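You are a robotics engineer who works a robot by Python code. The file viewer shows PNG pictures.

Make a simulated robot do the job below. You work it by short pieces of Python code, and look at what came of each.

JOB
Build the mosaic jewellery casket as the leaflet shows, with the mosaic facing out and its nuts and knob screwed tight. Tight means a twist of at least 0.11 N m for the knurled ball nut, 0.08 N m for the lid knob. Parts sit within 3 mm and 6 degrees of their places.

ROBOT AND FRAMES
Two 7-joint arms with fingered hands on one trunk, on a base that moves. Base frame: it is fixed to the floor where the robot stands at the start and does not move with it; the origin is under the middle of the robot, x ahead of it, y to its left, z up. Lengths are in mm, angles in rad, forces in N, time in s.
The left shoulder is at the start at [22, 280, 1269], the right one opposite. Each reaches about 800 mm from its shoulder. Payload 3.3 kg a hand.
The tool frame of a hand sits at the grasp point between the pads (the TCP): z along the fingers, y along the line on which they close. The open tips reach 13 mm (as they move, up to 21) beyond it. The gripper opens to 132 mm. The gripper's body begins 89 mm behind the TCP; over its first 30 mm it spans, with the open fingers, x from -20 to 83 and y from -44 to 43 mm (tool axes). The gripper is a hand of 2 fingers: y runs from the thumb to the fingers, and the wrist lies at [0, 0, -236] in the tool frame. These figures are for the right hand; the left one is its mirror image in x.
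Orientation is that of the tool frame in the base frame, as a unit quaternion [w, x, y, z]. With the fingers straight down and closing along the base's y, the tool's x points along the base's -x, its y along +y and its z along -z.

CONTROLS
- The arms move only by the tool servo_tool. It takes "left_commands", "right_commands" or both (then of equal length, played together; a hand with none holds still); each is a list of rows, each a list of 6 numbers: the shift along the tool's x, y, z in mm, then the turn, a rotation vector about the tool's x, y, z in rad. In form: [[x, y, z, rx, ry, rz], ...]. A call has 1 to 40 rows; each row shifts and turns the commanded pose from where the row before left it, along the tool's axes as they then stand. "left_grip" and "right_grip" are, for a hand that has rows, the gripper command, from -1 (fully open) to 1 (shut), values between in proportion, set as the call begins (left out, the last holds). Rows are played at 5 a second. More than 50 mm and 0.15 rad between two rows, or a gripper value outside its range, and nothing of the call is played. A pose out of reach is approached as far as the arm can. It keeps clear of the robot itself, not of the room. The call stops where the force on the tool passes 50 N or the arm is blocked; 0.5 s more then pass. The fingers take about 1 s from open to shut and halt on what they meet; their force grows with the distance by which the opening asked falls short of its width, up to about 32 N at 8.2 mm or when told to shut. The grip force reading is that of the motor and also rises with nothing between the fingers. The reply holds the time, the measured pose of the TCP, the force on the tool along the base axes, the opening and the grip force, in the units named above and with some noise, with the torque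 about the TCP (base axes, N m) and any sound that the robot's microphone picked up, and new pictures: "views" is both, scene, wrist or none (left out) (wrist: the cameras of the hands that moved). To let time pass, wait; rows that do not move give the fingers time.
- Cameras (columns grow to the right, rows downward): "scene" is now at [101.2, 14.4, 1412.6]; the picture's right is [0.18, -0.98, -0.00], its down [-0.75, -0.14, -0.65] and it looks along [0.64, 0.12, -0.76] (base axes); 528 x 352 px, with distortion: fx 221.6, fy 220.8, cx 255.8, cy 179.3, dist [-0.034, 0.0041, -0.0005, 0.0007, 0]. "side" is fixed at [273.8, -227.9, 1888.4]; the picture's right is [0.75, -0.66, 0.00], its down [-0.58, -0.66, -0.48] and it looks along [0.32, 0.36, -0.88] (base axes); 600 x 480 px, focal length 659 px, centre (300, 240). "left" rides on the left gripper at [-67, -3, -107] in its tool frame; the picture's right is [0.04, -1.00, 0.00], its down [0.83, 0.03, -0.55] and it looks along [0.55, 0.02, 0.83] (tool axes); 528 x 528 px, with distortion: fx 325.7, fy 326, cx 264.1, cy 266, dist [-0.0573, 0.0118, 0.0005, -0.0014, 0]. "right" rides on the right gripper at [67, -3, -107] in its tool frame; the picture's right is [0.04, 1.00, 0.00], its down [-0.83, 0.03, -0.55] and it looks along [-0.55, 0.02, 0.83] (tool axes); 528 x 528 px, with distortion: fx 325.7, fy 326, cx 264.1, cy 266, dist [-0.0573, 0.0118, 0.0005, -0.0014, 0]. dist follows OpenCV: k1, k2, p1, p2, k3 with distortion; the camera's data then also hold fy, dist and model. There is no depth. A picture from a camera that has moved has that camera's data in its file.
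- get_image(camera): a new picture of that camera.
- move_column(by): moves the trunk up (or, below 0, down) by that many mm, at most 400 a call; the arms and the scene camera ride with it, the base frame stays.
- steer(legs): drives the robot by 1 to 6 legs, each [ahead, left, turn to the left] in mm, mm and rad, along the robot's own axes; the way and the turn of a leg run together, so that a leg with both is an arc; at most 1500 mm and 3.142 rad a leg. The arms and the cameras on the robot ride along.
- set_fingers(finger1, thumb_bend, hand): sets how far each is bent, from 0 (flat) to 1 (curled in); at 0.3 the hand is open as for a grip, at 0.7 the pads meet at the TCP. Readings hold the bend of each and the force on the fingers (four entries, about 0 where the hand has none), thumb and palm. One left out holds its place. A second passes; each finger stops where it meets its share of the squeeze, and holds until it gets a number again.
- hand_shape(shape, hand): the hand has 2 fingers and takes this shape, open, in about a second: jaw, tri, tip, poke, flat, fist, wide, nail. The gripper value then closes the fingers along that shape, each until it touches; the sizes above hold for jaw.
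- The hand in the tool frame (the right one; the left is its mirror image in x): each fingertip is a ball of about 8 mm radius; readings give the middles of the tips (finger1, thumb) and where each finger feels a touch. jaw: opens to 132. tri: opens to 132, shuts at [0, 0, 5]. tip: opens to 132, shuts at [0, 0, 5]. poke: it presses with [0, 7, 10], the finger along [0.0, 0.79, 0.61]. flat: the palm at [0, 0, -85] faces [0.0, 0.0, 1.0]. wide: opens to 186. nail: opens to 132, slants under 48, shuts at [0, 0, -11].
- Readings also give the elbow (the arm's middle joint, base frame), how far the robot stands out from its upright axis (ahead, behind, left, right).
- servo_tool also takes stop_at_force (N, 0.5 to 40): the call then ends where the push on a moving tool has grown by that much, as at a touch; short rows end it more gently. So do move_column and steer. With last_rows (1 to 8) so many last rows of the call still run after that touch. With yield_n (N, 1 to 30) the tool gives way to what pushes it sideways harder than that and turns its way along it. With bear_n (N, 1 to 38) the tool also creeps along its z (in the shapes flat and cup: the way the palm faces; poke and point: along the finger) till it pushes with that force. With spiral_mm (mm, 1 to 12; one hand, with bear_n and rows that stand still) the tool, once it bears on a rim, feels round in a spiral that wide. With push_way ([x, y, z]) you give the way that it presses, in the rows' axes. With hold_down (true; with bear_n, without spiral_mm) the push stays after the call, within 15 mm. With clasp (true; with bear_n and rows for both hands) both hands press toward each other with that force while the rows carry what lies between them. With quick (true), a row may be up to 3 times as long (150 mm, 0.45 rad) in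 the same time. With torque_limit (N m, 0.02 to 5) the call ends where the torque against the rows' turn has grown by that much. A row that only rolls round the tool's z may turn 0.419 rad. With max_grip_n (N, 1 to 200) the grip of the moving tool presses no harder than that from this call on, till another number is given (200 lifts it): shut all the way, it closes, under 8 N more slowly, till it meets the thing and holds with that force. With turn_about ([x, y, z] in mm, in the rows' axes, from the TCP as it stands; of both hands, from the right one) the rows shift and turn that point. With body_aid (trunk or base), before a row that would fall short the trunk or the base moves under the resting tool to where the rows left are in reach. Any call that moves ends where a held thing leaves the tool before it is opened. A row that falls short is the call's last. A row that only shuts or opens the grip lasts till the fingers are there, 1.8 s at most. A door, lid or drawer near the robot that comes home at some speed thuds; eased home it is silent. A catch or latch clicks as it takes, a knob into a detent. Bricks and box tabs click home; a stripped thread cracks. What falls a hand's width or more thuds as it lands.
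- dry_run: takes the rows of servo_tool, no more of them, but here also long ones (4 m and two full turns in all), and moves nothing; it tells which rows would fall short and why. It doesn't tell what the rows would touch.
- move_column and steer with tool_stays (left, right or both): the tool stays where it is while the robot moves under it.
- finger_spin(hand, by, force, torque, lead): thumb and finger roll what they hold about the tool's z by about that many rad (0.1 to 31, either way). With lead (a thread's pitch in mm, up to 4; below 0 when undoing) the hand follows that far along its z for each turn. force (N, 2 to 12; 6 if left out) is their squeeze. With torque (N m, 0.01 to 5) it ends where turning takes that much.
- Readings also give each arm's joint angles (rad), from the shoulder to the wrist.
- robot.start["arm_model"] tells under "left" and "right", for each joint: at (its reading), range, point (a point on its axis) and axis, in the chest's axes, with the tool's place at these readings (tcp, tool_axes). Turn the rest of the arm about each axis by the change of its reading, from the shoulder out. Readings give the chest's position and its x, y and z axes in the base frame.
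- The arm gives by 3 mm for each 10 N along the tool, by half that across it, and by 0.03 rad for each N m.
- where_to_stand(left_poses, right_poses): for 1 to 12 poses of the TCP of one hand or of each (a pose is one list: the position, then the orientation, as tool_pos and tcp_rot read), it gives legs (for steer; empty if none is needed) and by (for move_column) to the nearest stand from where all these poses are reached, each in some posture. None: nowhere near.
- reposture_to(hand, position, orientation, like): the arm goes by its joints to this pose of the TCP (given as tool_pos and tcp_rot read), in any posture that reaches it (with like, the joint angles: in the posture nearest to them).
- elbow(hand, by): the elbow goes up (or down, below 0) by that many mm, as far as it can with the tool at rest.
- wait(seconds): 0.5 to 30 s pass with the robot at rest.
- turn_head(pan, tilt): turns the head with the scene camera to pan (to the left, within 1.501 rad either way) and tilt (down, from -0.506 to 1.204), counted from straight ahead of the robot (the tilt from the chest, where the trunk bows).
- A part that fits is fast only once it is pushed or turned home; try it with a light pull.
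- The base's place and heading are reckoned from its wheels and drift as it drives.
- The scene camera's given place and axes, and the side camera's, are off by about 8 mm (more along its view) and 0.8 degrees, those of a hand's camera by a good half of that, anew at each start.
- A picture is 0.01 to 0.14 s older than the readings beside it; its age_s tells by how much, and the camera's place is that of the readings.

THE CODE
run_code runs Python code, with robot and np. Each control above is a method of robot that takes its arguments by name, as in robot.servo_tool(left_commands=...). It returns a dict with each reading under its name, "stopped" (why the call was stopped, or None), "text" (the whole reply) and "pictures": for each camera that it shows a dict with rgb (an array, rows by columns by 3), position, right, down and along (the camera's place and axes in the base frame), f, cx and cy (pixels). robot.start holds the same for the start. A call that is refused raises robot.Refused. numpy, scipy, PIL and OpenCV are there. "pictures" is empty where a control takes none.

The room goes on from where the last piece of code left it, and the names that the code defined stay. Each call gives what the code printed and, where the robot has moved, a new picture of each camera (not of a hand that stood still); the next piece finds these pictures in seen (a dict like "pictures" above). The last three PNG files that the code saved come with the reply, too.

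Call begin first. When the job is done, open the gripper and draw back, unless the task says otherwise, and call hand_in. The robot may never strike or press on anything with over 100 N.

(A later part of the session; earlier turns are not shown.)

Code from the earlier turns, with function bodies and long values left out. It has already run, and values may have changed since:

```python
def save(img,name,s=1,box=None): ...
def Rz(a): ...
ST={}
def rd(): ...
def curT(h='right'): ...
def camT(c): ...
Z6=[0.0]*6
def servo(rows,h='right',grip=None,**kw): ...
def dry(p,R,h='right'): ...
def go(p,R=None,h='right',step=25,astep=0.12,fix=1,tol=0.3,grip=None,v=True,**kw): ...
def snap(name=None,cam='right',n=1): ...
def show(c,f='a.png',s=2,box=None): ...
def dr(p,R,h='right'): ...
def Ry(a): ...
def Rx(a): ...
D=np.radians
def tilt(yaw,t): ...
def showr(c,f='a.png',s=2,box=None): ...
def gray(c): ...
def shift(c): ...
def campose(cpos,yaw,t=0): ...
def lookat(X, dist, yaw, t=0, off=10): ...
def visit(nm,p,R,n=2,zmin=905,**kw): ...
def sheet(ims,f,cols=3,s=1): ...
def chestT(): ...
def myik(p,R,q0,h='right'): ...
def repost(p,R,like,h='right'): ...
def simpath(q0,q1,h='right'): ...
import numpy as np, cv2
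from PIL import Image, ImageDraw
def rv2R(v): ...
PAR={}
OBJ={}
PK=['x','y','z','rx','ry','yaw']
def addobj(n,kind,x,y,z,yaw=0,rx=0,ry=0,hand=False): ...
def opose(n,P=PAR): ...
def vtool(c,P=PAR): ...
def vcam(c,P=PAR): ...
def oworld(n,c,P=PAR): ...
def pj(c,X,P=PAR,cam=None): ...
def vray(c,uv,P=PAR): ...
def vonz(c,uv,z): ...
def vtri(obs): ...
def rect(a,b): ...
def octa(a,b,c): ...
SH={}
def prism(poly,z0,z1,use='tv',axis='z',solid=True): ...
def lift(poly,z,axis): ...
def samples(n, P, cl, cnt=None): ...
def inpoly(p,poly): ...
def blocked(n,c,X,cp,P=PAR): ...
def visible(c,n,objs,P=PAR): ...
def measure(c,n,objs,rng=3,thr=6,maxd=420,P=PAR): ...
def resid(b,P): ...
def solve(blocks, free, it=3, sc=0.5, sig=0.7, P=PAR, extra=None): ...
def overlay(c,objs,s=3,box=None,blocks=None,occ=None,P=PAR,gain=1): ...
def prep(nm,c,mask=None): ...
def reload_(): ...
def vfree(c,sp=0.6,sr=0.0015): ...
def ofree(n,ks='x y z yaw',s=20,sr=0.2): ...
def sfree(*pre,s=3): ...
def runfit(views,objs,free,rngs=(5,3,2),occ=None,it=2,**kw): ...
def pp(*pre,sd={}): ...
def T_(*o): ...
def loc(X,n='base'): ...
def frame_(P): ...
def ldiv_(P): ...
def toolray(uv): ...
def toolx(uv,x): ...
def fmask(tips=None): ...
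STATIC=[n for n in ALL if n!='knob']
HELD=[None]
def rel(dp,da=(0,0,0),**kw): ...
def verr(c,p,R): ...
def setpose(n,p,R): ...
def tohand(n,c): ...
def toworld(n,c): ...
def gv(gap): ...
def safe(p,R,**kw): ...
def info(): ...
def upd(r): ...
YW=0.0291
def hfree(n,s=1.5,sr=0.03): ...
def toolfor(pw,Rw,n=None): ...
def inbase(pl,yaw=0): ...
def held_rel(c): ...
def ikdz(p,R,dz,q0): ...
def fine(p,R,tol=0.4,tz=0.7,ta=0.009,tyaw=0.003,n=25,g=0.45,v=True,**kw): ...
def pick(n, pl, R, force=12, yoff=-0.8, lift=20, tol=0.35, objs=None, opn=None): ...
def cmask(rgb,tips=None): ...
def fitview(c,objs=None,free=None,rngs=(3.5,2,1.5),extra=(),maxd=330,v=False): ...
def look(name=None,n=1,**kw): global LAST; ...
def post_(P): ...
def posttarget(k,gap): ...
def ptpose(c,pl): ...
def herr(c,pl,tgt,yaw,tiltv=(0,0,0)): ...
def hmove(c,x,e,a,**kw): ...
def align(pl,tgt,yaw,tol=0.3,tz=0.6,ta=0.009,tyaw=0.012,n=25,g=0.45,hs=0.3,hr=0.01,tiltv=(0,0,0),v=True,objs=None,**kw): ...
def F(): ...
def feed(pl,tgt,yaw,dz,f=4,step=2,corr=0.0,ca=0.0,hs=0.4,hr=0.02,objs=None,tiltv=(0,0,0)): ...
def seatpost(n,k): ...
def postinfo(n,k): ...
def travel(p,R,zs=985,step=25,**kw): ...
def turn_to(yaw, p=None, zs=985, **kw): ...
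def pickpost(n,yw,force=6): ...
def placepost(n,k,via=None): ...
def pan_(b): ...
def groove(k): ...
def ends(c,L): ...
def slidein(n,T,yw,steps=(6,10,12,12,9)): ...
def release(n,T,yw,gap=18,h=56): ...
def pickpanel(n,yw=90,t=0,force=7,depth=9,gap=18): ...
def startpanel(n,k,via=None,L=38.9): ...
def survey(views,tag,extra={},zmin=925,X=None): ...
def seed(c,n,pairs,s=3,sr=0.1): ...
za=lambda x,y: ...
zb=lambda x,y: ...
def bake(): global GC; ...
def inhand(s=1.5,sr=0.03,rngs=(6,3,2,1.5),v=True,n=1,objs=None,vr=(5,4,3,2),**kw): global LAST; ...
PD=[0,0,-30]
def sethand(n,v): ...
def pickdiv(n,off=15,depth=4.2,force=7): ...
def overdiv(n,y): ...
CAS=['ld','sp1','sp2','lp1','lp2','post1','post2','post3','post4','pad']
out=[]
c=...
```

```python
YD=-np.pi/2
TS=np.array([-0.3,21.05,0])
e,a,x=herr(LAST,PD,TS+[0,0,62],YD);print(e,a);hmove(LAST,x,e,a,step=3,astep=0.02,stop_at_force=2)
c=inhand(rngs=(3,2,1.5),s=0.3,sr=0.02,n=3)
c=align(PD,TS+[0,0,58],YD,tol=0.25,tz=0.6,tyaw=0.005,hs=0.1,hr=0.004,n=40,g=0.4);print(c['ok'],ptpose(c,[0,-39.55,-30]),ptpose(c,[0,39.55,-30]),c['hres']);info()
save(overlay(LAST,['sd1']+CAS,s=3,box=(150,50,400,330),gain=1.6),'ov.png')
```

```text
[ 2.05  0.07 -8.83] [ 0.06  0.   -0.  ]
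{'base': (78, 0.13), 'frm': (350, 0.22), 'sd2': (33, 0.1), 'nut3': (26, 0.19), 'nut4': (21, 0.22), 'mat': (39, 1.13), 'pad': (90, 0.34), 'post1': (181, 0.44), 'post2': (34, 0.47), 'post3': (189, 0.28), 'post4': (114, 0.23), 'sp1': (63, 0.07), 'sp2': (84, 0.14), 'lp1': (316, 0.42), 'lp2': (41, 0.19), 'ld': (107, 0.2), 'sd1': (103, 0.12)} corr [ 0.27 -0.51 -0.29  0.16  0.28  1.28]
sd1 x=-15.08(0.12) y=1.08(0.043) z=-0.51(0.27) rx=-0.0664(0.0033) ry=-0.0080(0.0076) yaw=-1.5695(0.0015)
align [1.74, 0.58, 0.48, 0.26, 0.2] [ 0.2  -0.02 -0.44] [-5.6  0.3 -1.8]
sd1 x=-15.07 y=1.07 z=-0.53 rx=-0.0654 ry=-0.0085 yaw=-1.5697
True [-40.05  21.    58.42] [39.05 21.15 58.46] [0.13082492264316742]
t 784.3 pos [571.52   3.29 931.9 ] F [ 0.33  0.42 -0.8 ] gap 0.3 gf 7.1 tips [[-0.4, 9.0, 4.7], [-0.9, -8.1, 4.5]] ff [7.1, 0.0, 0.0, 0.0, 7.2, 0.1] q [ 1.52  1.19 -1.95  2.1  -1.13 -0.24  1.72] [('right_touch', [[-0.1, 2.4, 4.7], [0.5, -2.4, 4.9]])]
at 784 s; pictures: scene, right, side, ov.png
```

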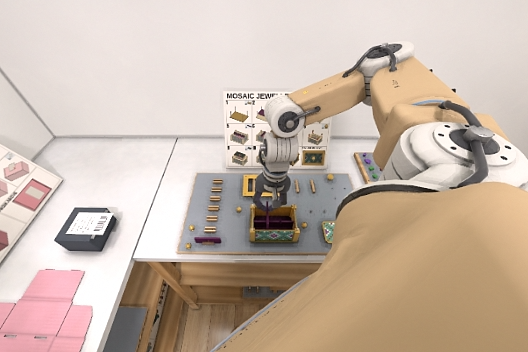

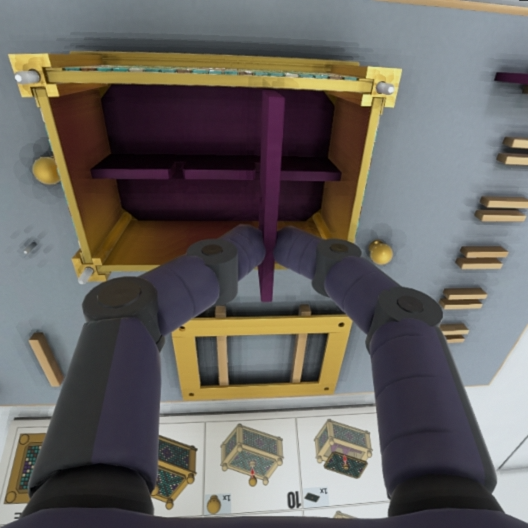

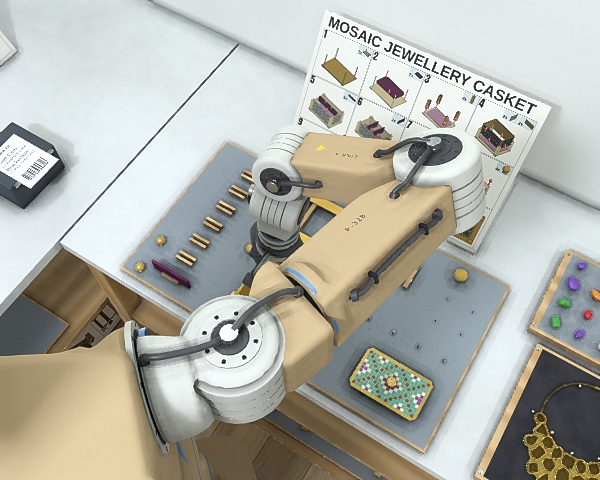

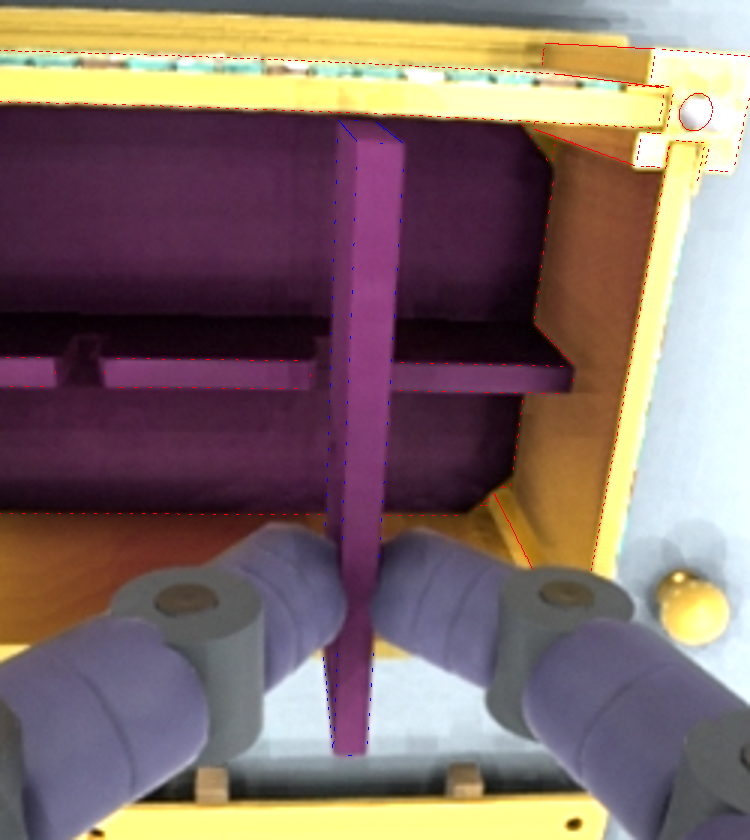

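```python
def ldfit():
    c=LAST;old=opose('ld');keep={k:PAR['ld.'+k] for k in PK}
    fitview(c,free=ofree('ld','x y rx ry yaw',s=1,sr=0.03),rngs=(3,2,1.5));o=(loc(opose('ld')[0]),np.round([PAR['ld.rx']*1000,PAR['ld.ry']*1000,(PAR['ld.yaw']-PAR['base.yaw'])*1000]))
    for k in PK: PAR['ld.'+k]=keep[k]
    return o
def dends(c=None): c=c or LAST;return ptpose(c,[0,-39.55,-30]),ptpose(c,[0,39.55,-30])
for dz in (5,8,7):
    st=feed(PD,TS,YD,dz,f=2,step=1.5 if dz==5 else 2.5,corr=0.6,hs=0.15,hr=0.006)
    if st: print(st);break
TS2=np.array([0.1,21.05,0])
c=align(PD,TS2+[0,0,37.5],YD,tol=0.22,tz=0.6,ta=0.008,tyaw=0.005,hs=0.1,hr=0.004,n=40,g=0.4);print(c['ok'],dends(),c['hres'],ldfit());info()
save(overlay(LAST,['sd1']+CAS,s=3,box=(150,50,400,330),gain=1.6),'ov.png')
```

```text
pt [-0.85 21.01 53.04] ang [7. 1. 2.] F [-0.2 -0.1 -0.2] inhand [  -15.1     1.1    -0.5   -64.7    -7.6 -1569.8]
pt [ 0.2  21.41 45.53] ang [ 6. -1.  2.] F [-0.   0.2 -0.4] inhand [  -15.1     1.1    -0.5   -65.3    -9.1 -1569.7]
pt [-0.97 20.17 38.27] ang [ 5. -1.  2.] F [ 0.1 -0.  -0. ] inhand [  -15.1     1.1    -0.5   -65.4    -9.1 -1569.7]
align [1.41, 0.59, 0.94, 0.85, 0.32, 0.62, 0.22, 0.25, 0.32, 0.31, 0.45, 0.48, 0.72, 0.1] [ 0.04 -0.09 -0.2 ] [-6.7 -0.4  4.6]
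sd1 x=-15.22 y=0.89 z=-0.51 rx=-0.0461 ry=-0.0039 yaw=-1.5844
True (array([-39.49,  21.33,  37.7 ]), array([39.61, 20.96, 37.69])) [0.6231097596488868] (array([ 0.33, -0.08, 35.33]), array([ 0., -9.,  0.]))
t 794.8 pos [572.03   3.98 910.  ] F [-0.7  0.1  0.3] gap 0.6 gf 7.2 tips [[-0.1, 8.3, 5.0], [-0.5, -8.5, 5.1]] ff [7.3, 0.0, 0.0, 0.1, 7.3, 0.1] q [ 1.46  1.15 -1.96  2.04 -1.08 -0.27  1.69] [('right_touch', [[0.2, 2.9, 5.2], [0.7, -2.3, 4.8]])]
at 795 s; pictures: scene, right, side, ov.png
```

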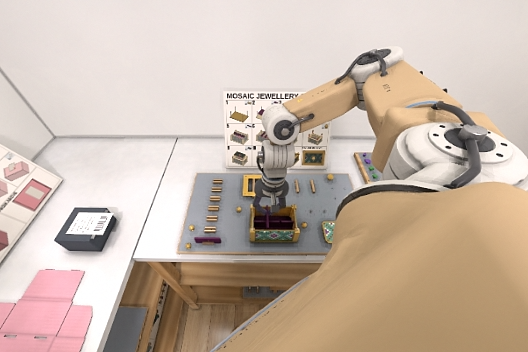

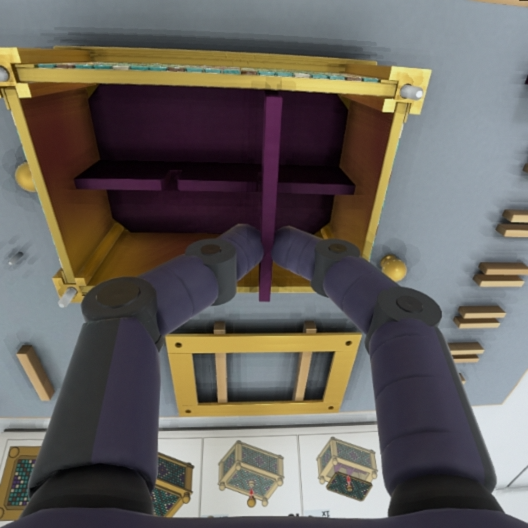

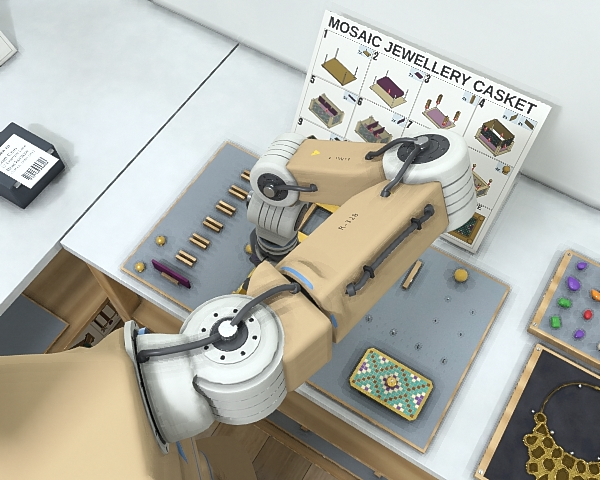

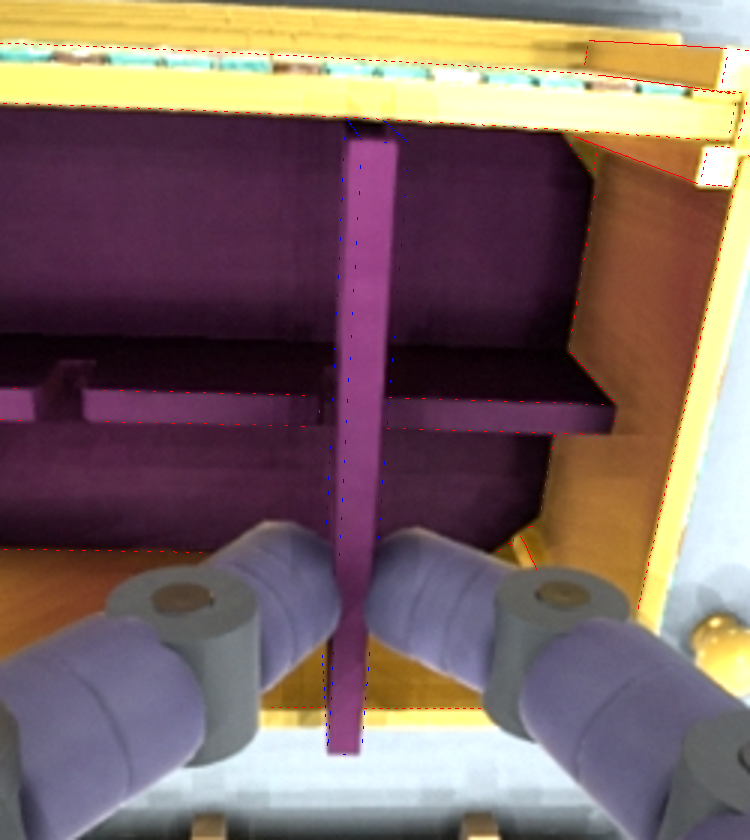

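```python
def score(c,n,occ,rg=1.5):
    b=measure(c,n,occ,rg,maxd=330)
    if not b: return 0,9
    r=resid(b,PAR);return float((b['w']/(1+(r/0.35)**2)).sum()),float(np.median(np.abs(r)))
def multi(c,n,starts,sig,rngs=(2.5,1.5,1.5)):
    occ=[o for o in c['occ'] if o!=n]+[n];best=None
    for s0 in starts:
        sethand(n,s0);fr={n+'.'+k:(s0[i],sig[i]) for i,k in enumerate(PK)}
        for rg in rngs:
            b=measure(c,n,occ,rg,maxd=330)
            if b: solve([b],fr,2,sc=max(0.4,rg/4))
        sc,md=score(c,n,occ);v=[PAR[n+'.'+k] for k in PK]
        if best is None or sc>best[0]: best=(sc,md,v)
    sethand(n,best[2]);c['hres']=[round(best[1],2),round(best[0],1)];return best
DIVH=[None]
inhand0=inhand
def inhand(s=1.5,sr=0.03,rngs=(6,3,2,1.5),v=True,n=1,objs=None,**kw):
    global LAST
    h=HELD[0]
    if DIVH[0] is None or OBJ[h]['kind']!='sdiv': return inhand0(s,sr,rngs,v,n,objs,**kw)
    c=look(n=max(n,2),objs=objs,rngs=(5,4,3,2,1.5));H=DIVH[0];cur=[PAR[h+'.'+k] for k in PK]
    starts=[[H[0],cur[1],H[2],cur[3],cur[4],H[5]]]+[[H[0],y,H[2],-0.017-0.09*(y-0.65),cur[4],H[5]] for y in (-0.5,0.1,0.7,1.3,1.9)]
    multi(c,h,starts,[0.15,0.5,0.15,0.03,0.005,0.004]);LAST=c
    if v: pp(h);print(c['hres'])
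    return c
DIVH[0]=[-15.07,0.65,-0.55,-0.017,-0.007,-1.5696]
c=inhand();print(dends(),herr(c,PD,TS2+[0,0,37.5],YD))
save(overlay(LAST,['sd1']+CAS,s=4,box=(200,70,340,320),gain=1.6),'ov.png')
```

```text
sd1 x=-15.08 y=0.18 z=-0.54 rx=0.0610 ry=-0.0037 yaw=-1.5708
[0.16, 67.3]
(array([-39.37,  23.29,  37.83]), array([39.73, 23.99, 37.81])) (array([-0.  , -2.6 , -0.32]), array([-0.11, -0.  , -0.01]), array([556.79,   6.05, 880.3 ]))
at 795 s; pictures: ov.png
```

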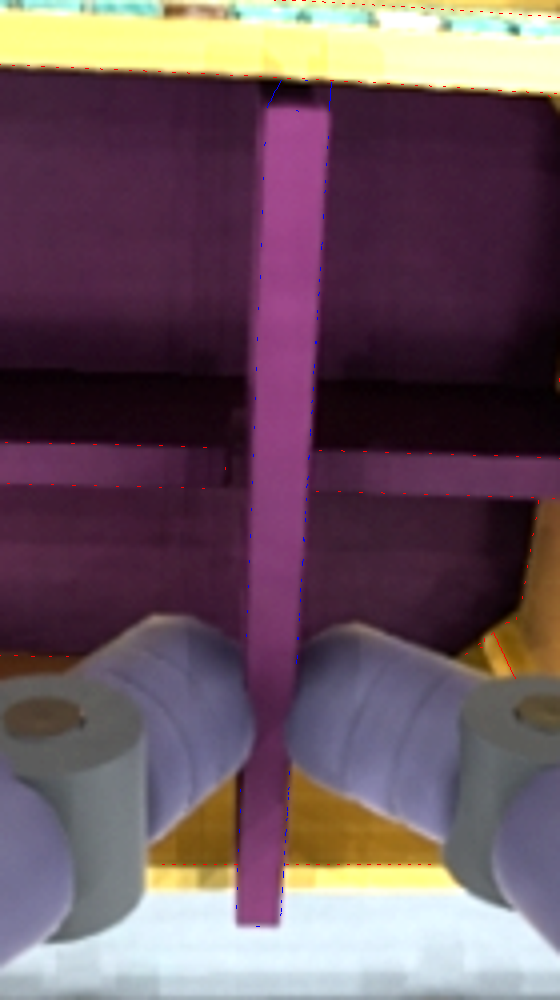

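```python
c=look(n=8,rngs=(5,4,3,2,1.5))
def proj_pts(c,n,pl):
    p,R=oworld(n,c);return pj(c,np.array(pl,float)@R.T+p)
box=(255,80,295,110);s=14;out=[]
base=[PAR['sd1.'+k] for k in PK]
for rx in (None,-0.03,-0.005,0.02):
    im=Image.fromarray(np.clip((c['rgb']/255.)**0.6*1.5*255,0,255).astype(np.uint8)).crop(box);im=im.resize((im.width*s,im.height*s),Image.BICUBIC);dr=ImageDraw.Draw(im)
    if rx is not None:
        PAR['sd1.rx']=rx;uv=proj_pts(c,'sd1',[[2.39,-39.55,0],[2.39,-39.55,-30],[-2.39,-39.55,-30],[-2.39,-39.55,0],[2.39,-39.55,0]])
        dr.line([tuple((q+0.5-box[:2])*s) for q in uv],fill=(0,255,0))
    out.append(np.array(im))
sethand('sd1',base)
save(np.vstack([np.hstack(out[:2]),np.hstack(out[2:])]),'ov.png')
```

```text
at 795 s; pictures: ov.png
```

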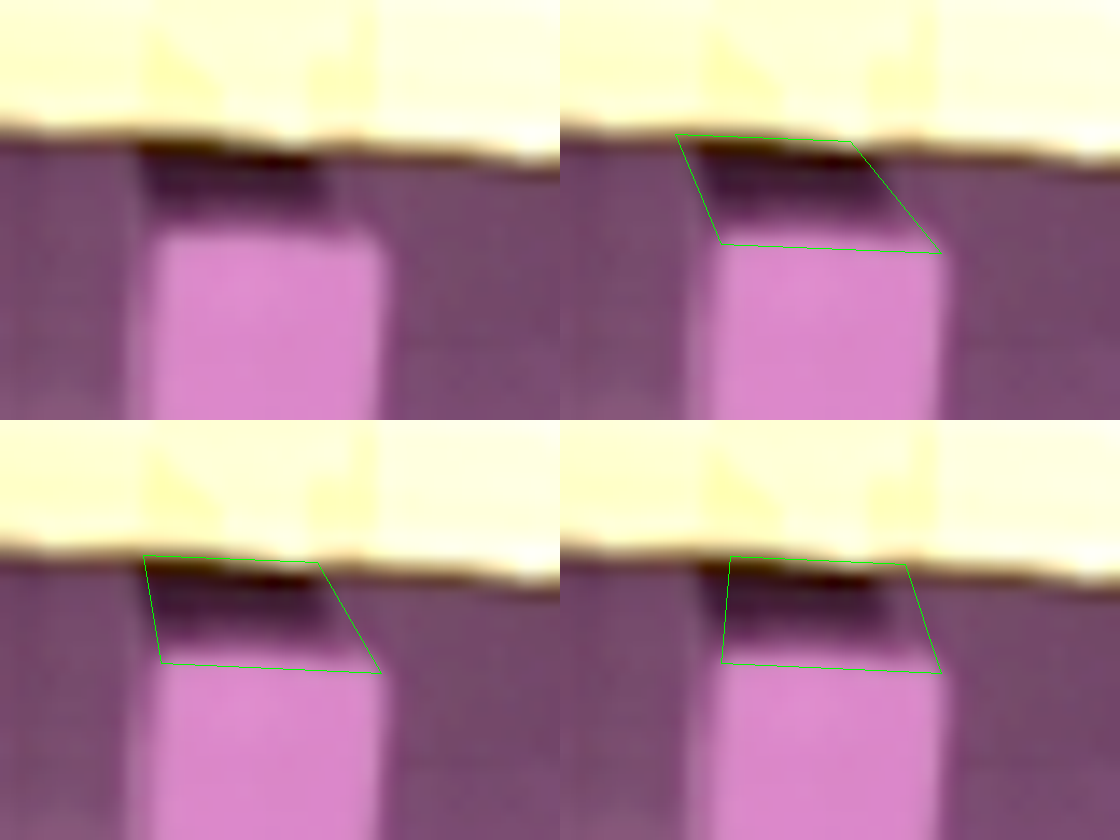

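```python
def rxof(y): return -0.014-0.088*max(0,y-0.6)
def inhand(s=1.5,sr=0.03,rngs=(6,3,2,1.5),v=True,n=1,objs=None,**kw):
    global LAST
    h=HELD[0]
    if DIVH[0] is None or OBJ[h]['kind']!='sdiv': return inhand0(s,sr,rngs,v,n,objs,**kw)
    c=look(n=max(n,2),objs=objs,rngs=(5,4,3,2,1.5));H=DIVH[0];cur=[PAR[h+'.'+k] for k in PK]
    SH['sdiv']=lambda P:[prism(rect(2.39,39.55),-30,0,'t')]
    multi(c,h,[[H[0],y,H[2],rxof(y),cur[4],H[5]] for y in (-0.5,0.1,0.7,1.3,1.9)],[0.15,0.5,0.1,0.0001,0.004,0.004])
    SH['sdiv']=lambda P:[prism(rect(2.39,39.55),-30,0,'tvb')]
    s0=[PAR[h+'.'+k] for k in PK];s0[3]=rxof(s0[1])
    multi(c,h,[s0],[0.05,0.05,0.05,0.006,0.002,0.001],rngs=(1.5,1.5));LAST=c
    if v: pp(h);print(c['hres'])
    return c
PAR['sd1.ry']=-0.005
c=inhand()
c=align(PD,TS2+[0,0,37.5],YD,tol=0.22,tz=0.6,ta=0.008,tyaw=0.005,n=40,g=0.4);print(c['ok'],dends(),c['hres'],ldfit());info()
if c['ok'] and c['hres'][0]<0.35:
    st=feed(PD,TS2,YD,6,f=1.5,step=1);print(st,dends(),LAST['hres'],ldfit())
save(overlay(LAST,['sd1']+CAS,s=4,box=(200,70,340,320),gain=1.6),'ov.png')
```

```text
sd1 x=-15.09 y=0.19 z=-0.54 rx=-0.0138 ry=-0.0049 yaw=-1.5705
[0.19, 62.2]
align [0.39, 0.51, 0.58, 0.71, 0.34, 0.19] [-0.08 -0.17  0.16] [-2.5 -0.8 -1.8]
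sd1 x=-15.08 y=0.19 z=-0.54 rx=-0.0143 ry=-0.0045 yaw=-1.5705
True (array([-39.36,  21.15,  37.37]), array([39.74, 21.29, 37.31])) [0.17, 60.3] (array([ 0.33, -0.2 , 35.33]), array([ 3., -8.,  1.]))
t 797.1 pos [571.84   4.03 909.6 ] F [-1.35 -0.34 -0.5 ] gap 0.6 gf 7.2 tips [[-0.1, 8.3, 5.0], [-0.5, -8.5, 5.1]] ff [7.3, 0.0, 0.0, 0.0, 7.3, 0.0] q [ 1.46  1.1  -1.96  2.02 -1.12 -0.26  1.73] [('right_touch', [[-0.2, 3.3, 4.8], [0.4, -1.6, 5.9]])]
pt [-0.44 21.27 31.44] ang [-0.  1.  5.] F [ 0.  -0.3  0.2] inhand [  -15.1     0.2    -0.5   -16.3    -4.9 -1567.8]
None (array([-39.99,  21.06,  31.47]), array([39.11, 21.48, 31.42])) [0.25, 47.8] (array([ 0.5 , -0.13, 35.33]), array([ 1., -1.,  1.]))
at 799 s; pictures: scene, right, side, ov.png
```

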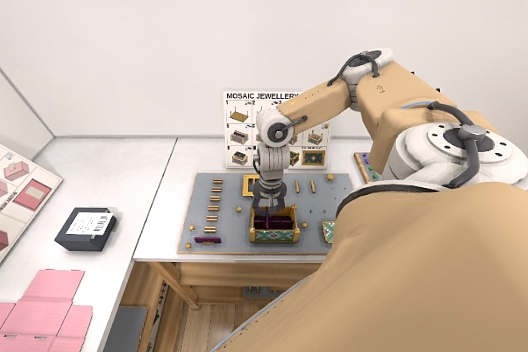

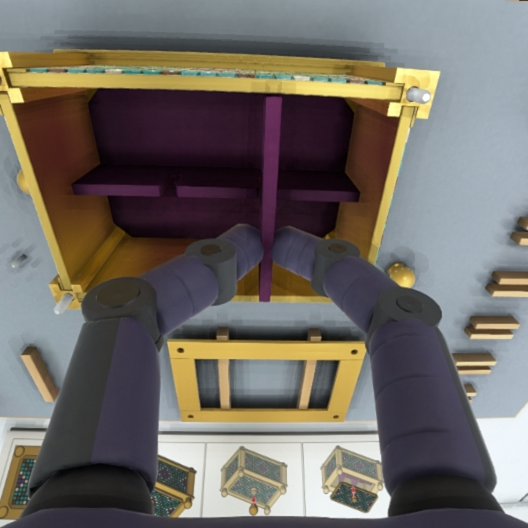

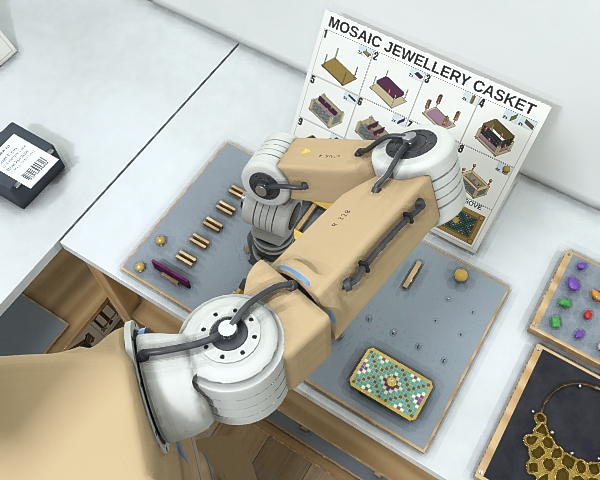

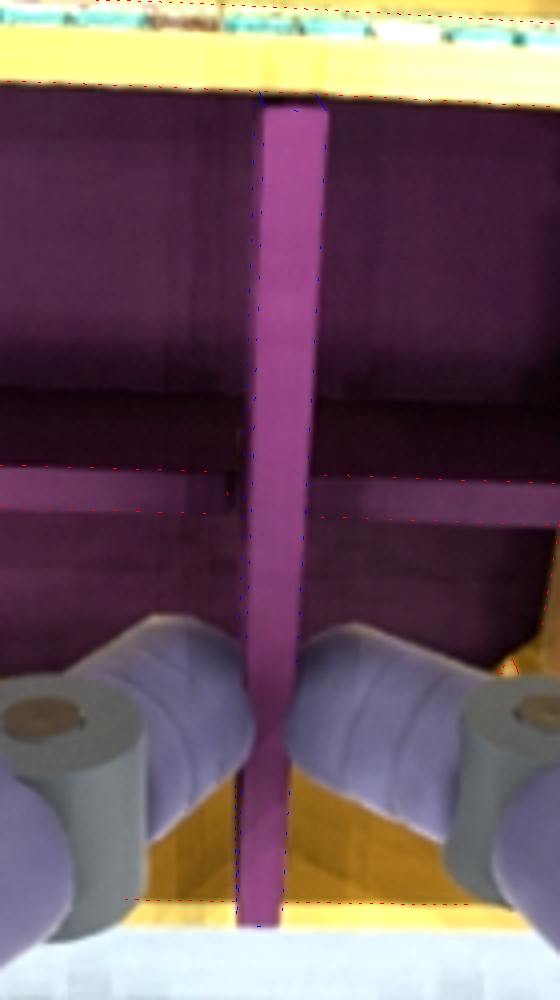

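```python
TS2=np.array([0.25,20.92,0])
st=feed(PD,TS2,YD,8,f=1.5,step=1.5,corr=0.6);print(st)
if not st:
    c=align(PD,TS2+[0,0,23],YD,tol=0.22,tz=0.7,ta=0.009,tyaw=0.006,n=40,g=0.4,stop_at_force=2);print(c['ok'],dends(),c['hres'],ldfit())
    if c['ok'] and c['hres'][0]<0.35:
        st=feed(PD,TS2,YD,6,f=1.5,step=0.8);print(st,dends(),LAST['hres'],ldfit())
info()
save(overlay(LAST,['sd1']+CAS,s=4,box=(200,70,340,320),gain=1.6),'ov.png')
```

```text
pt [ 0.78 20.88 23.54] ang [5. 1. 4.] F [-0.3  0.1  0. ] inhand [  -15.1     0.4    -0.5   -11.5    -4.6 -1569.2]
None
align [0.53, 0.52, 0.26, 0.18] [ 0.17  0.07 -0.43] [-0.3 -0.7 -3.4]
sd1 x=-15.08 y=0.35 z=-0.54 rx=-0.0157 ry=-0.0046 yaw=-1.5691
True (array([-39.47,  20.72,  23.46]), array([39.63, 20.99, 23.4 ])) [0.2, 51.4] (array([ 0.34, -0.21, 35.33]), array([ 5., -6.,  2.]))
pt [-0.3  21.01 17.85] ang [0. 1. 4.] F [-0.2  0.  -0.2] inhand [  -15.1     0.3    -0.5   -15.9    -5.  -1569.4]
None (array([-39.85,  20.87,  17.88]), array([39.25, 21.16, 17.83])) [0.17, 47.5] (array([ 0.3 , -0.31, 35.33]), array([ 5., -6.,  3.]))
t 805.2 pos [570.38   4.04 890.9 ] F [-0.28 -0.23  0.4 ] gap 0.7 gf 6.9 tips [[-0.1, 8.3, 5.0], [-0.5, -8.5, 5.1]] ff [7.0, 0.1, 0.0, 0.0, 6.8, 0.0] q [ 1.4   1.08 -1.97  1.97 -1.07 -0.28  1.69] [('right_touch', [[-0.3, 2.8, 4.6], [0.9, -1.9, 4.8]])]
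at 805 s; pictures: scene, right, side, ov.png
```

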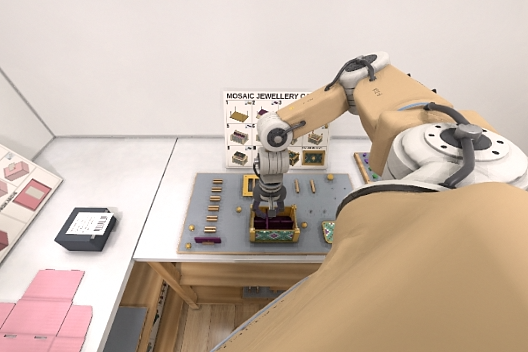

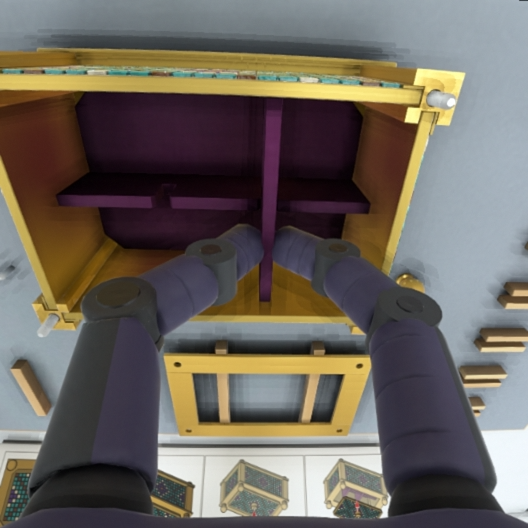

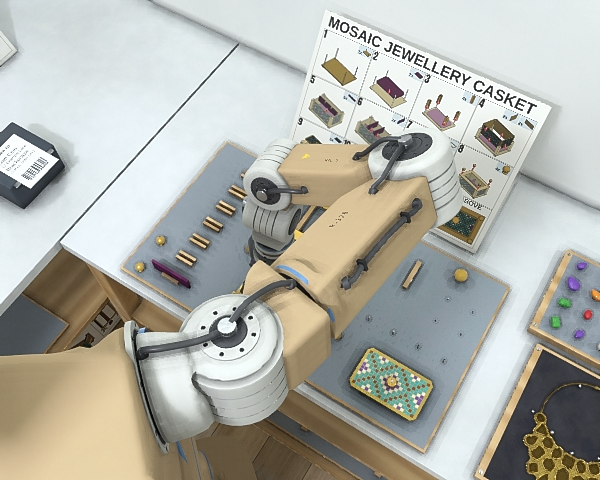

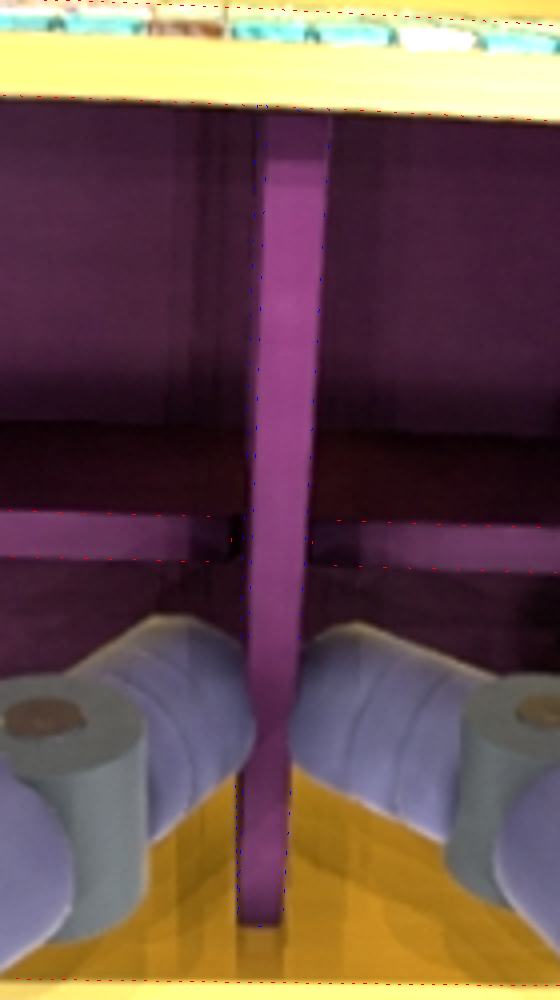

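```python
st=feed(PD,TS2,YD,5,f=2,step=1,corr=0.5)
if not st: st=feed(PD,TS2,YD,4.5,f=2,step=1,corr=0.5)
if not st: st=feed(PD,TS2,YD,ptpose(LAST,PD)[2]-5.5,f=2,step=0.7,corr=0.4)
print(st,dends(),LAST['hres'],ldfit());info()
save(overlay(LAST,['sd1']+CAS,s=3,box=(120,70,420,340),gain=1.6),'ov.png')
```

```text
pt [ 0.45 21.02 13.58] ang [4. 1. 4.] F [-0.1 -0.  -0.3] inhand [  -15.1     0.3    -0.5   -12.5    -4.5 -1569.1]
pt [ 0.58 20.65  8.24] ang [3. 1. 1.] F [-0.2  0.2 -0.2] inhand [  -15.1     0.4    -0.5   -12.5    -4.3 -1571.4]
pt [ 0.64 20.47  5.97] ang [-1.  1.  2.] F [-0.8  0.3  0. ] inhand [  -15.1     0.4    -0.5   -15.7    -4.1 -1571.1]
None (array([-38.91,  20.41,   6.  ]), array([40.19, 20.54,  5.94])) [0.24, 34.1] (array([ 0.35, -0.2 , 35.33]), array([ 1., -7.,  1.]))
t 810.7 pos [572.37   3.36 879.4 ] F [ 0.15 -0.56  0.2 ] gap 0.8 gf 6.6 tips [[-0.5, 9.5, 5.2], [-0.5, -8.5, 5.1]] ff [7.0, 0.1, 0.0, 0.0, 6.8, 0.1] q [ 1.37  1.07 -1.97  1.94 -1.03 -0.29  1.66] [('right_touch', [[0.2, 3.3, 4.7], [-0.2, -2.9, 6.0]])]
at 811 s; pictures: scene, right, side, ov.png
```

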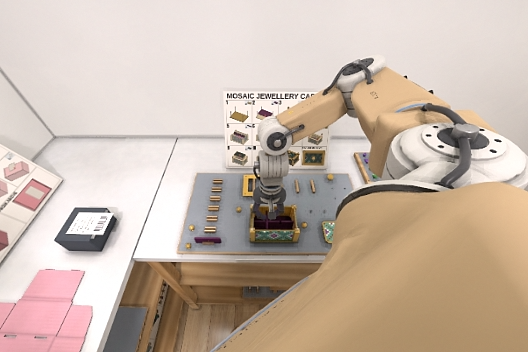

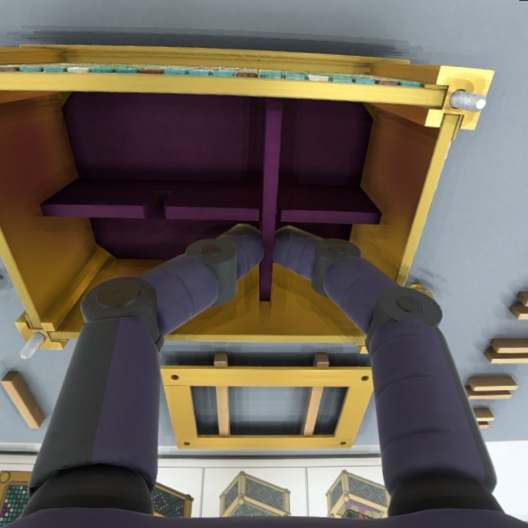

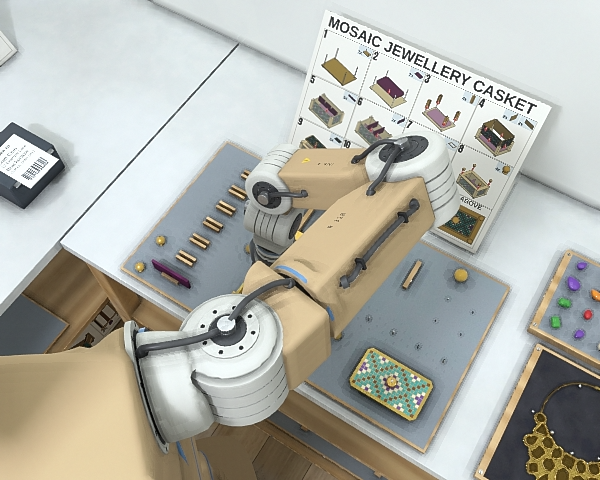

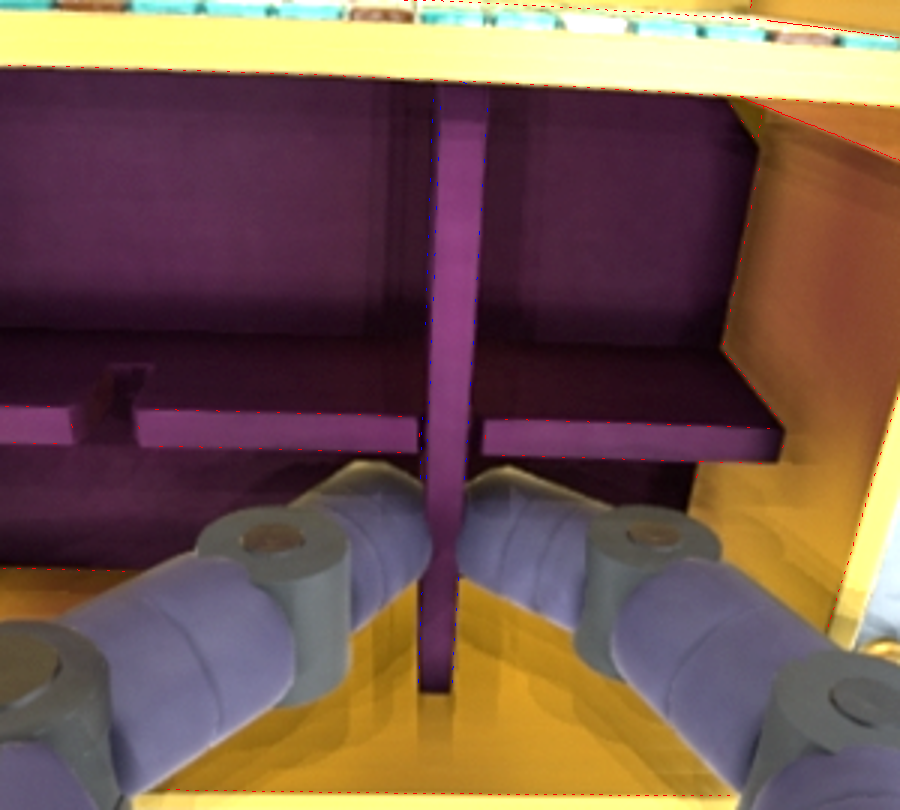

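```python
def reldiv(n,y):
    servo([Z6]*4,grip=gv(8.5));info()
    OBJ[n]['hand']=False;HELD[0]=None;DIVH[0]=None;setpose(n,*inbase([0.3,y,35.4],YD));STATIC.append(n);OBJ[n]['grp']=True
    rel([0,0,12],step=3);rel([0,0,40],step=10)
    SH['sdiv']=lambda P:[prism(rect(2.39,39.55),-30,0,'tv')]
    c=look(free={**ofree(n,'x y z yaw',s=0.5,sr=0.02),**ofree('ld','x y yaw',s=0.5,sr=0.01)},v=True,n=3,rngs=(4,3,2,1.5))
    for m in (n,'ld'): print(m,loc(opose(m)[0]),PAR[m+'.yaw']-PAR['base.yaw'])
    return c
c=reldiv('sd1',20.7);im1=overlay(c,['sd1']+CAS,s=2,box=(0,0,528,400),gain=1.4)
c=pickdiv('sd2')
save(np.vstack([im1,overlay(LAST,['sd2','nut2','nut1'],s=2,box=(0,0,528,400))]),'ov.png')
```

```text
t 812.2 pos [572.46   3.33 879.4 ] F [-0.57  0.9  -0.8 ] gap 6.8 gf 0.0 tips [[0.1, 12.1, 6.8], [-0.1, -13.7, 4.6]] ff [0.1, 0.1, 0.0, 0.0, 0.0, 0.1] q [ 1.37  1.07 -1.97  1.94 -1.03 -0.29  1.66] []
{'base': (78, 0.12), 'frm': (382, 0.22), 'sd2': (6, 0.14), 'nut3': (20, 0.24), 'nut4': (16, 0.18), 'mat': (29, 0.77), 'pad': (91, 0.37), 'post1': (174, 0.4), 'post2': (35, 0.34), 'post3': (187, 0.24), 'post4': (108, 0.18), 'sp1': (64, 0.05), 'sp2': (82, 0.17), 'lp1': (316, 0.34), 'lp2': (48, 0.46), 'ld': (112, 0.13), 'sd1': (76, 0.21)} corr [ 0.77 -0.76 -0.23  0.99  0.8   1.31]
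sd1 [-0.04 20.48 36.32] -1.57313436140235
ld [ 0.39 -0.11 35.33] 9.871116293427504e-05
{'sd2': (76, 0.17), 'nut1': (29, 0.37), 'mat': (96, 0.08)} corr [ 1.31 -0.29 -0.78 -0.77  1.08  0.65]
fine [0.58, 0.38] [-0.15  0.35 -0.32] [-2.9  0.1  0.8]
sd2 x=-14.65 y=0.42 z=-1.09 rx=-0.0032 ry=0.0023 yaw=-1.5693
t 823.9 pos [502.04 200.67 861.3 ] F [ 0.7 -0.1  0. ] gap 1.4 gf 7.1 tips [[-1.0, 8.5, 5.2], [0.3, -8.3, 3.9]] ff [6.7, 0.0, 0.0, 0.0, 6.3, 0.0] q [ 1.42  0.32 -2.05  1.41 -1.03 -0.07  0.41] [('right_touch', [[-0.3, 1.6, 4.4], [-0.1, -2.4, 4.5]])]
t 824.5 pos [501.05 200.12 865.5 ] F [-1.02 -0.64  0.  ] gap 1.4 gf 6.9 tips [[-1.0, 8.5, 5.2], [0.3, -8.3, 3.9]] ff [6.8, 0.0, 0.0, 0.0, 6.4, 0.1] q [ 1.44  0.33 -2.04  1.42 -1.04 -0.07  0.41] [('right_touch', [[-0.1, 2.4, 4.9], [0.4, -3.3, 3.9]])]
{'nut1': (28, 0.48), 'mat': (98, 0.09), 'sd2': (76, 0.21)} corr [ 0.99  0.27 -0.02 -0.48  0.36 -0.93]
sd2 x=-14.55(0.18) y=-0.74(0.049) z=-0.41(0.52) rx=0.0306(0.0047) ry=-0.0159(0.011) yaw=-1.5708(0.0017)
{'nut1': (28, 0.53), 'mat': (97, 0.09), 'sd2': (76, 0.15)} corr [ 1.06  0.44  0.02 -0.39  0.44 -0.97]
sd2 x=-14.61(0.18) y=-0.76(0.049) z=-0.31(0.51) rx=0.0371(0.0047) ry=-0.0132(0.011) yaw=-1.5714(0.0017)
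at 828 s; pictures: scene, right, side, ov.png
```

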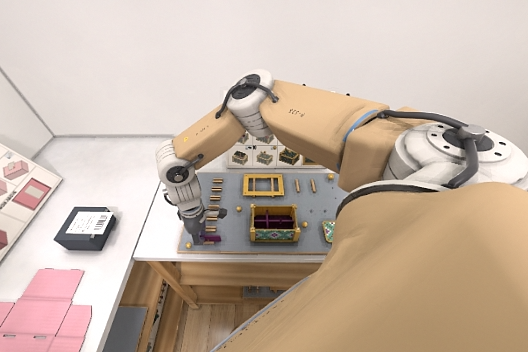

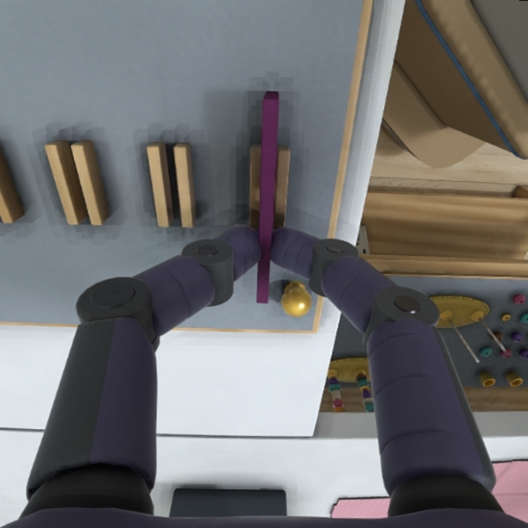

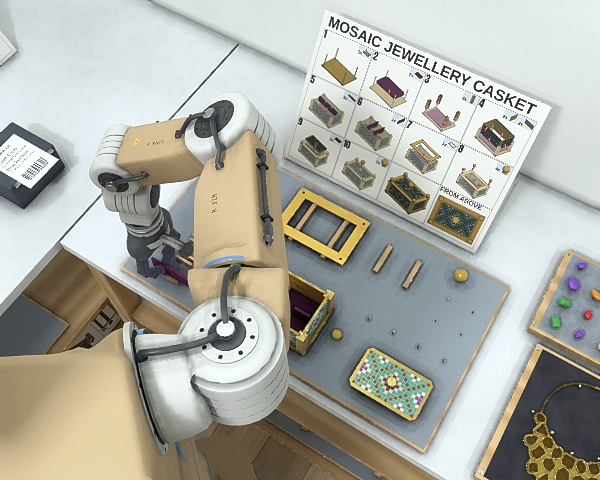

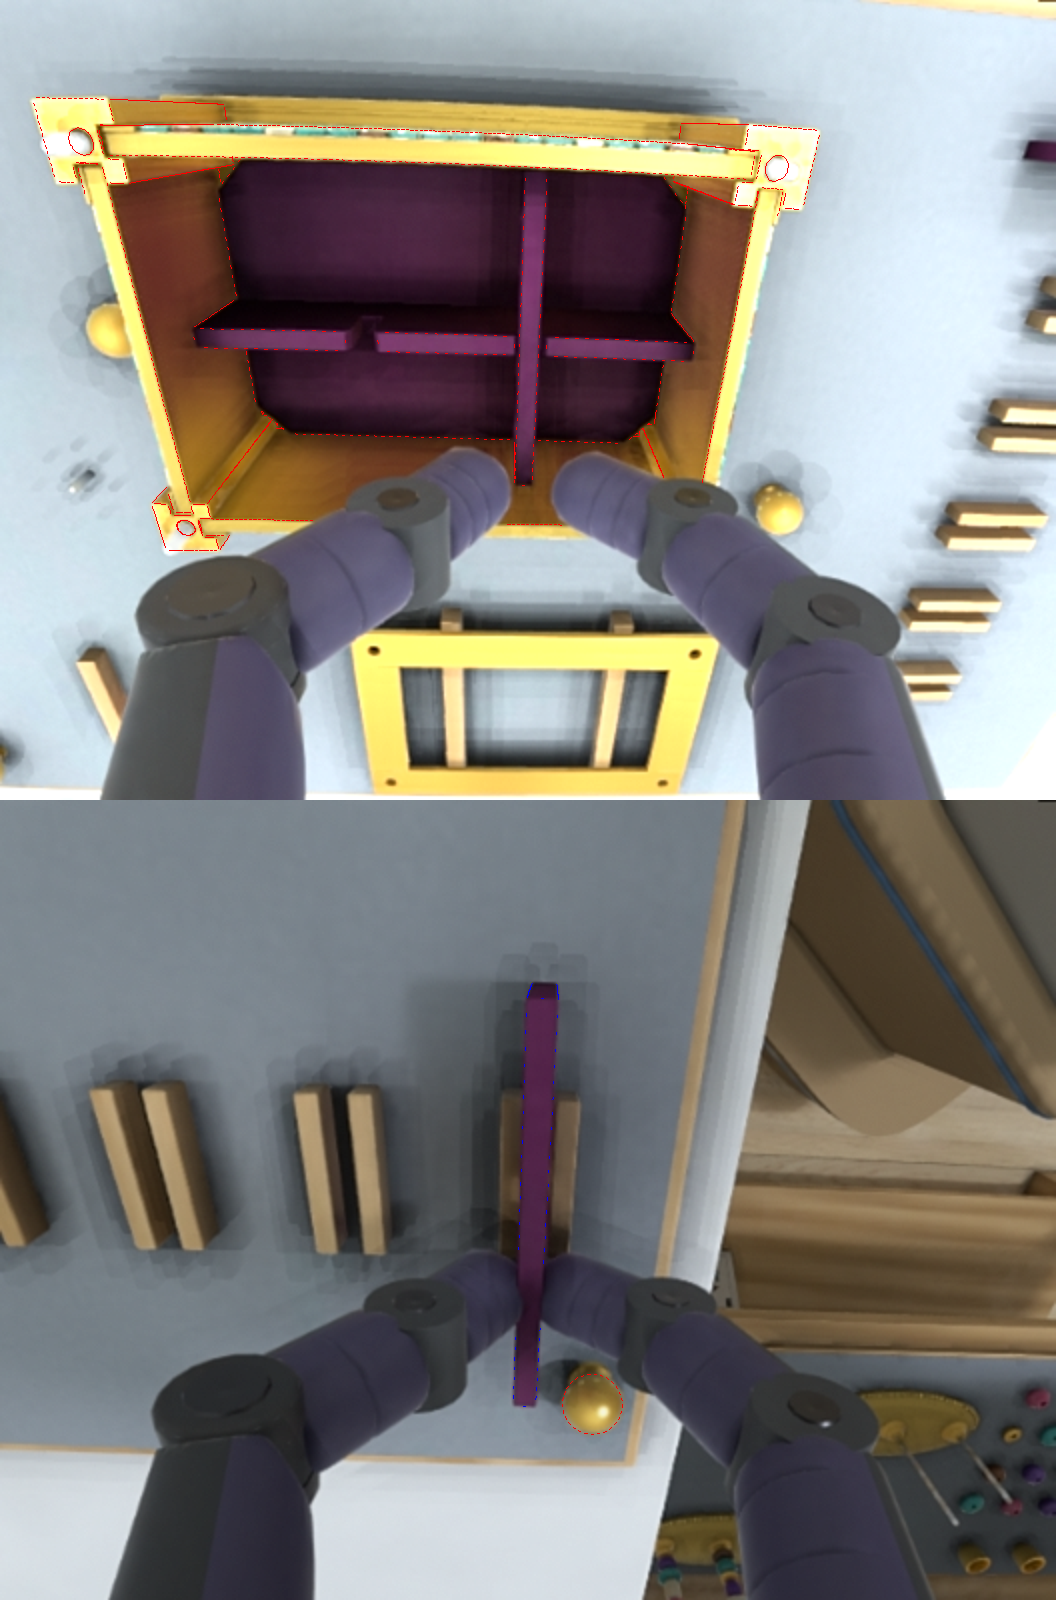

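```python
SH['sdiv']=lambda P:[prism(rect(2.39,39.55),-30,0,'tvb')]
rel([0,0,14],step=6);c=inhand(rngs=(3,2,1.5),s=0.7,sr=0.015,n=3)
H0=[PAR['sd2.'+k] for k in PK];DIVH[0]=H0
def rxof(y): return H0[3]-0.055*(y-H0[1])
p0,R0=curT();safe([p0[0],p0[1],960],R0,step=12)
pT,R=toolfor(*inbase([-0.3,-21.2,30+72],YD));print(pT)
safe([pT[0],pT[1],960],R,step=12,astep=0.06);safe(pT,R,step=10);info()
c=inhand(n=4);print(dends())
def endzoom(n,ds=(-0.025,0,0.025)):
    c=LAST;box=(253,80,293,110);s=12;out=[];base=[PAR[n+'.'+k] for k in PK]
    for d in (None,)+tuple(ds):
        im=Image.fromarray(np.clip((c['rgb']/255.)**0.6*1.5*255,0,255).astype(np.uint8)).crop(box);im=im.resize((im.width*s,im.height*s),Image.BICUBIC);dr=ImageDraw.Draw(im)
        if d is not None:
            PAR[n+'.rx']=base[3]+d;uv=proj_pts(c,n,[[2.39,-39.55,0],[2.39,-39.55,-30],[-2.39,-39.55,-30],[-2.39,-39.55,0],[2.39,-39.55,0]])
            dr.line([tuple((q+0.5-box[:2])*s) for q in uv],fill=(0,255,0))
        out.append(np.array(im))
    sethand(n,base);return np.vstack([np.hstack(out[:2]),np.hstack(out[2:])])
TS=np.array([-0.3,-21.2,0])
e,a,x=herr(LAST,PD,TS+[0,0,62],YD);print(e,a);hmove(LAST,x,e,a,step=3,astep=0.02,stop_at_force=2)
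c=align(PD,TS+[0,0,58],YD,tol=0.3,tz=0.6,tyaw=0.005,n=40,g=0.4);print(c['ok'],dends(),c['hres']);info()
c=inhand(n=6)
save(endzoom('sd2'),'ov.png')
```

```text
{'nut1': (18, 0.42), 'mat': (94, 0.08), 'sd2': (112, 0.28)} corr [ 0.26 -0.51 -0.69 -0.82  1.01 -0.86]
sd2 x=-14.85(0.19) y=-0.89(0.054) z=0.31(0.44) rx=-0.0051(0.0028) ry=-0.0134(0.0088) yaw=-1.5678(0.0013)
[572.44 -37.51 943.99]
t 838.6 pos [571.65 -38.   943.3 ] F [ 0.68  0.53 -0.1 ] gap 1.6 gf 6.7 tips [[-1.0, 8.5, 5.2], [0.3, -8.3, 3.9]] ff [6.5, 0.0, 0.1, 0.0, 6.6, 0.1] q [ 1.54  1.27 -1.95  2.16 -1.22 -0.23  1.71] [('right_touch', [[0.2, 2.0, 5.3], [0.6, -3.2, 3.7]])]
sd2 x=-14.79 y=-0.53 z=0.32 rx=-0.0337 ry=-0.0138 yaw=-1.5707
[0.21, 53.3]
(array([-40.52, -21.99,  70.85]), array([ 38.58, -21.8 ,  71.13]))
[ 0.65  0.71 -8.99] [ 0.03  0.   -0.  ]
align [0.69, 0.89, 0.57, 0.73, 0.46, 0.61, 0.48, 0.55, 0.16] [-0.15  0.05 -0.1 ] [-0.1 -2.1 -1.5]
sd2 x=-14.81 y=-0.51 z=0.31 rx=-0.0356 ry=-0.0138 yaw=-1.5706
True (array([-39.7 , -21.32,  58.18]), array([ 39.4 , -21.19,  58.01])) [0.22, 55.5]
t 843.1 pos [573.07 -37.79 930.7 ] F [-1.08  0.21 -0.3 ] gap 1.6 gf 7.1 tips [[-1.0, 8.5, 5.2], [0.3, -8.3, 3.9]] ff [6.5, 0.0, 0.1, 0.0, 6.5, 0.0] q [ 1.49  1.29 -1.96  2.13 -1.14 -0.25  1.64] [('right_touch', [[-0.2, 1.9, 5.1], [0.4, -3.0, 3.9]])]
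sd2 x=-14.81 y=-0.52 z=0.31 rx=-0.0355 ry=-0.0137 yaw=-1.5707
[0.21, 54.8]
at 843 s; pictures: scene, right, side, ov.png
```

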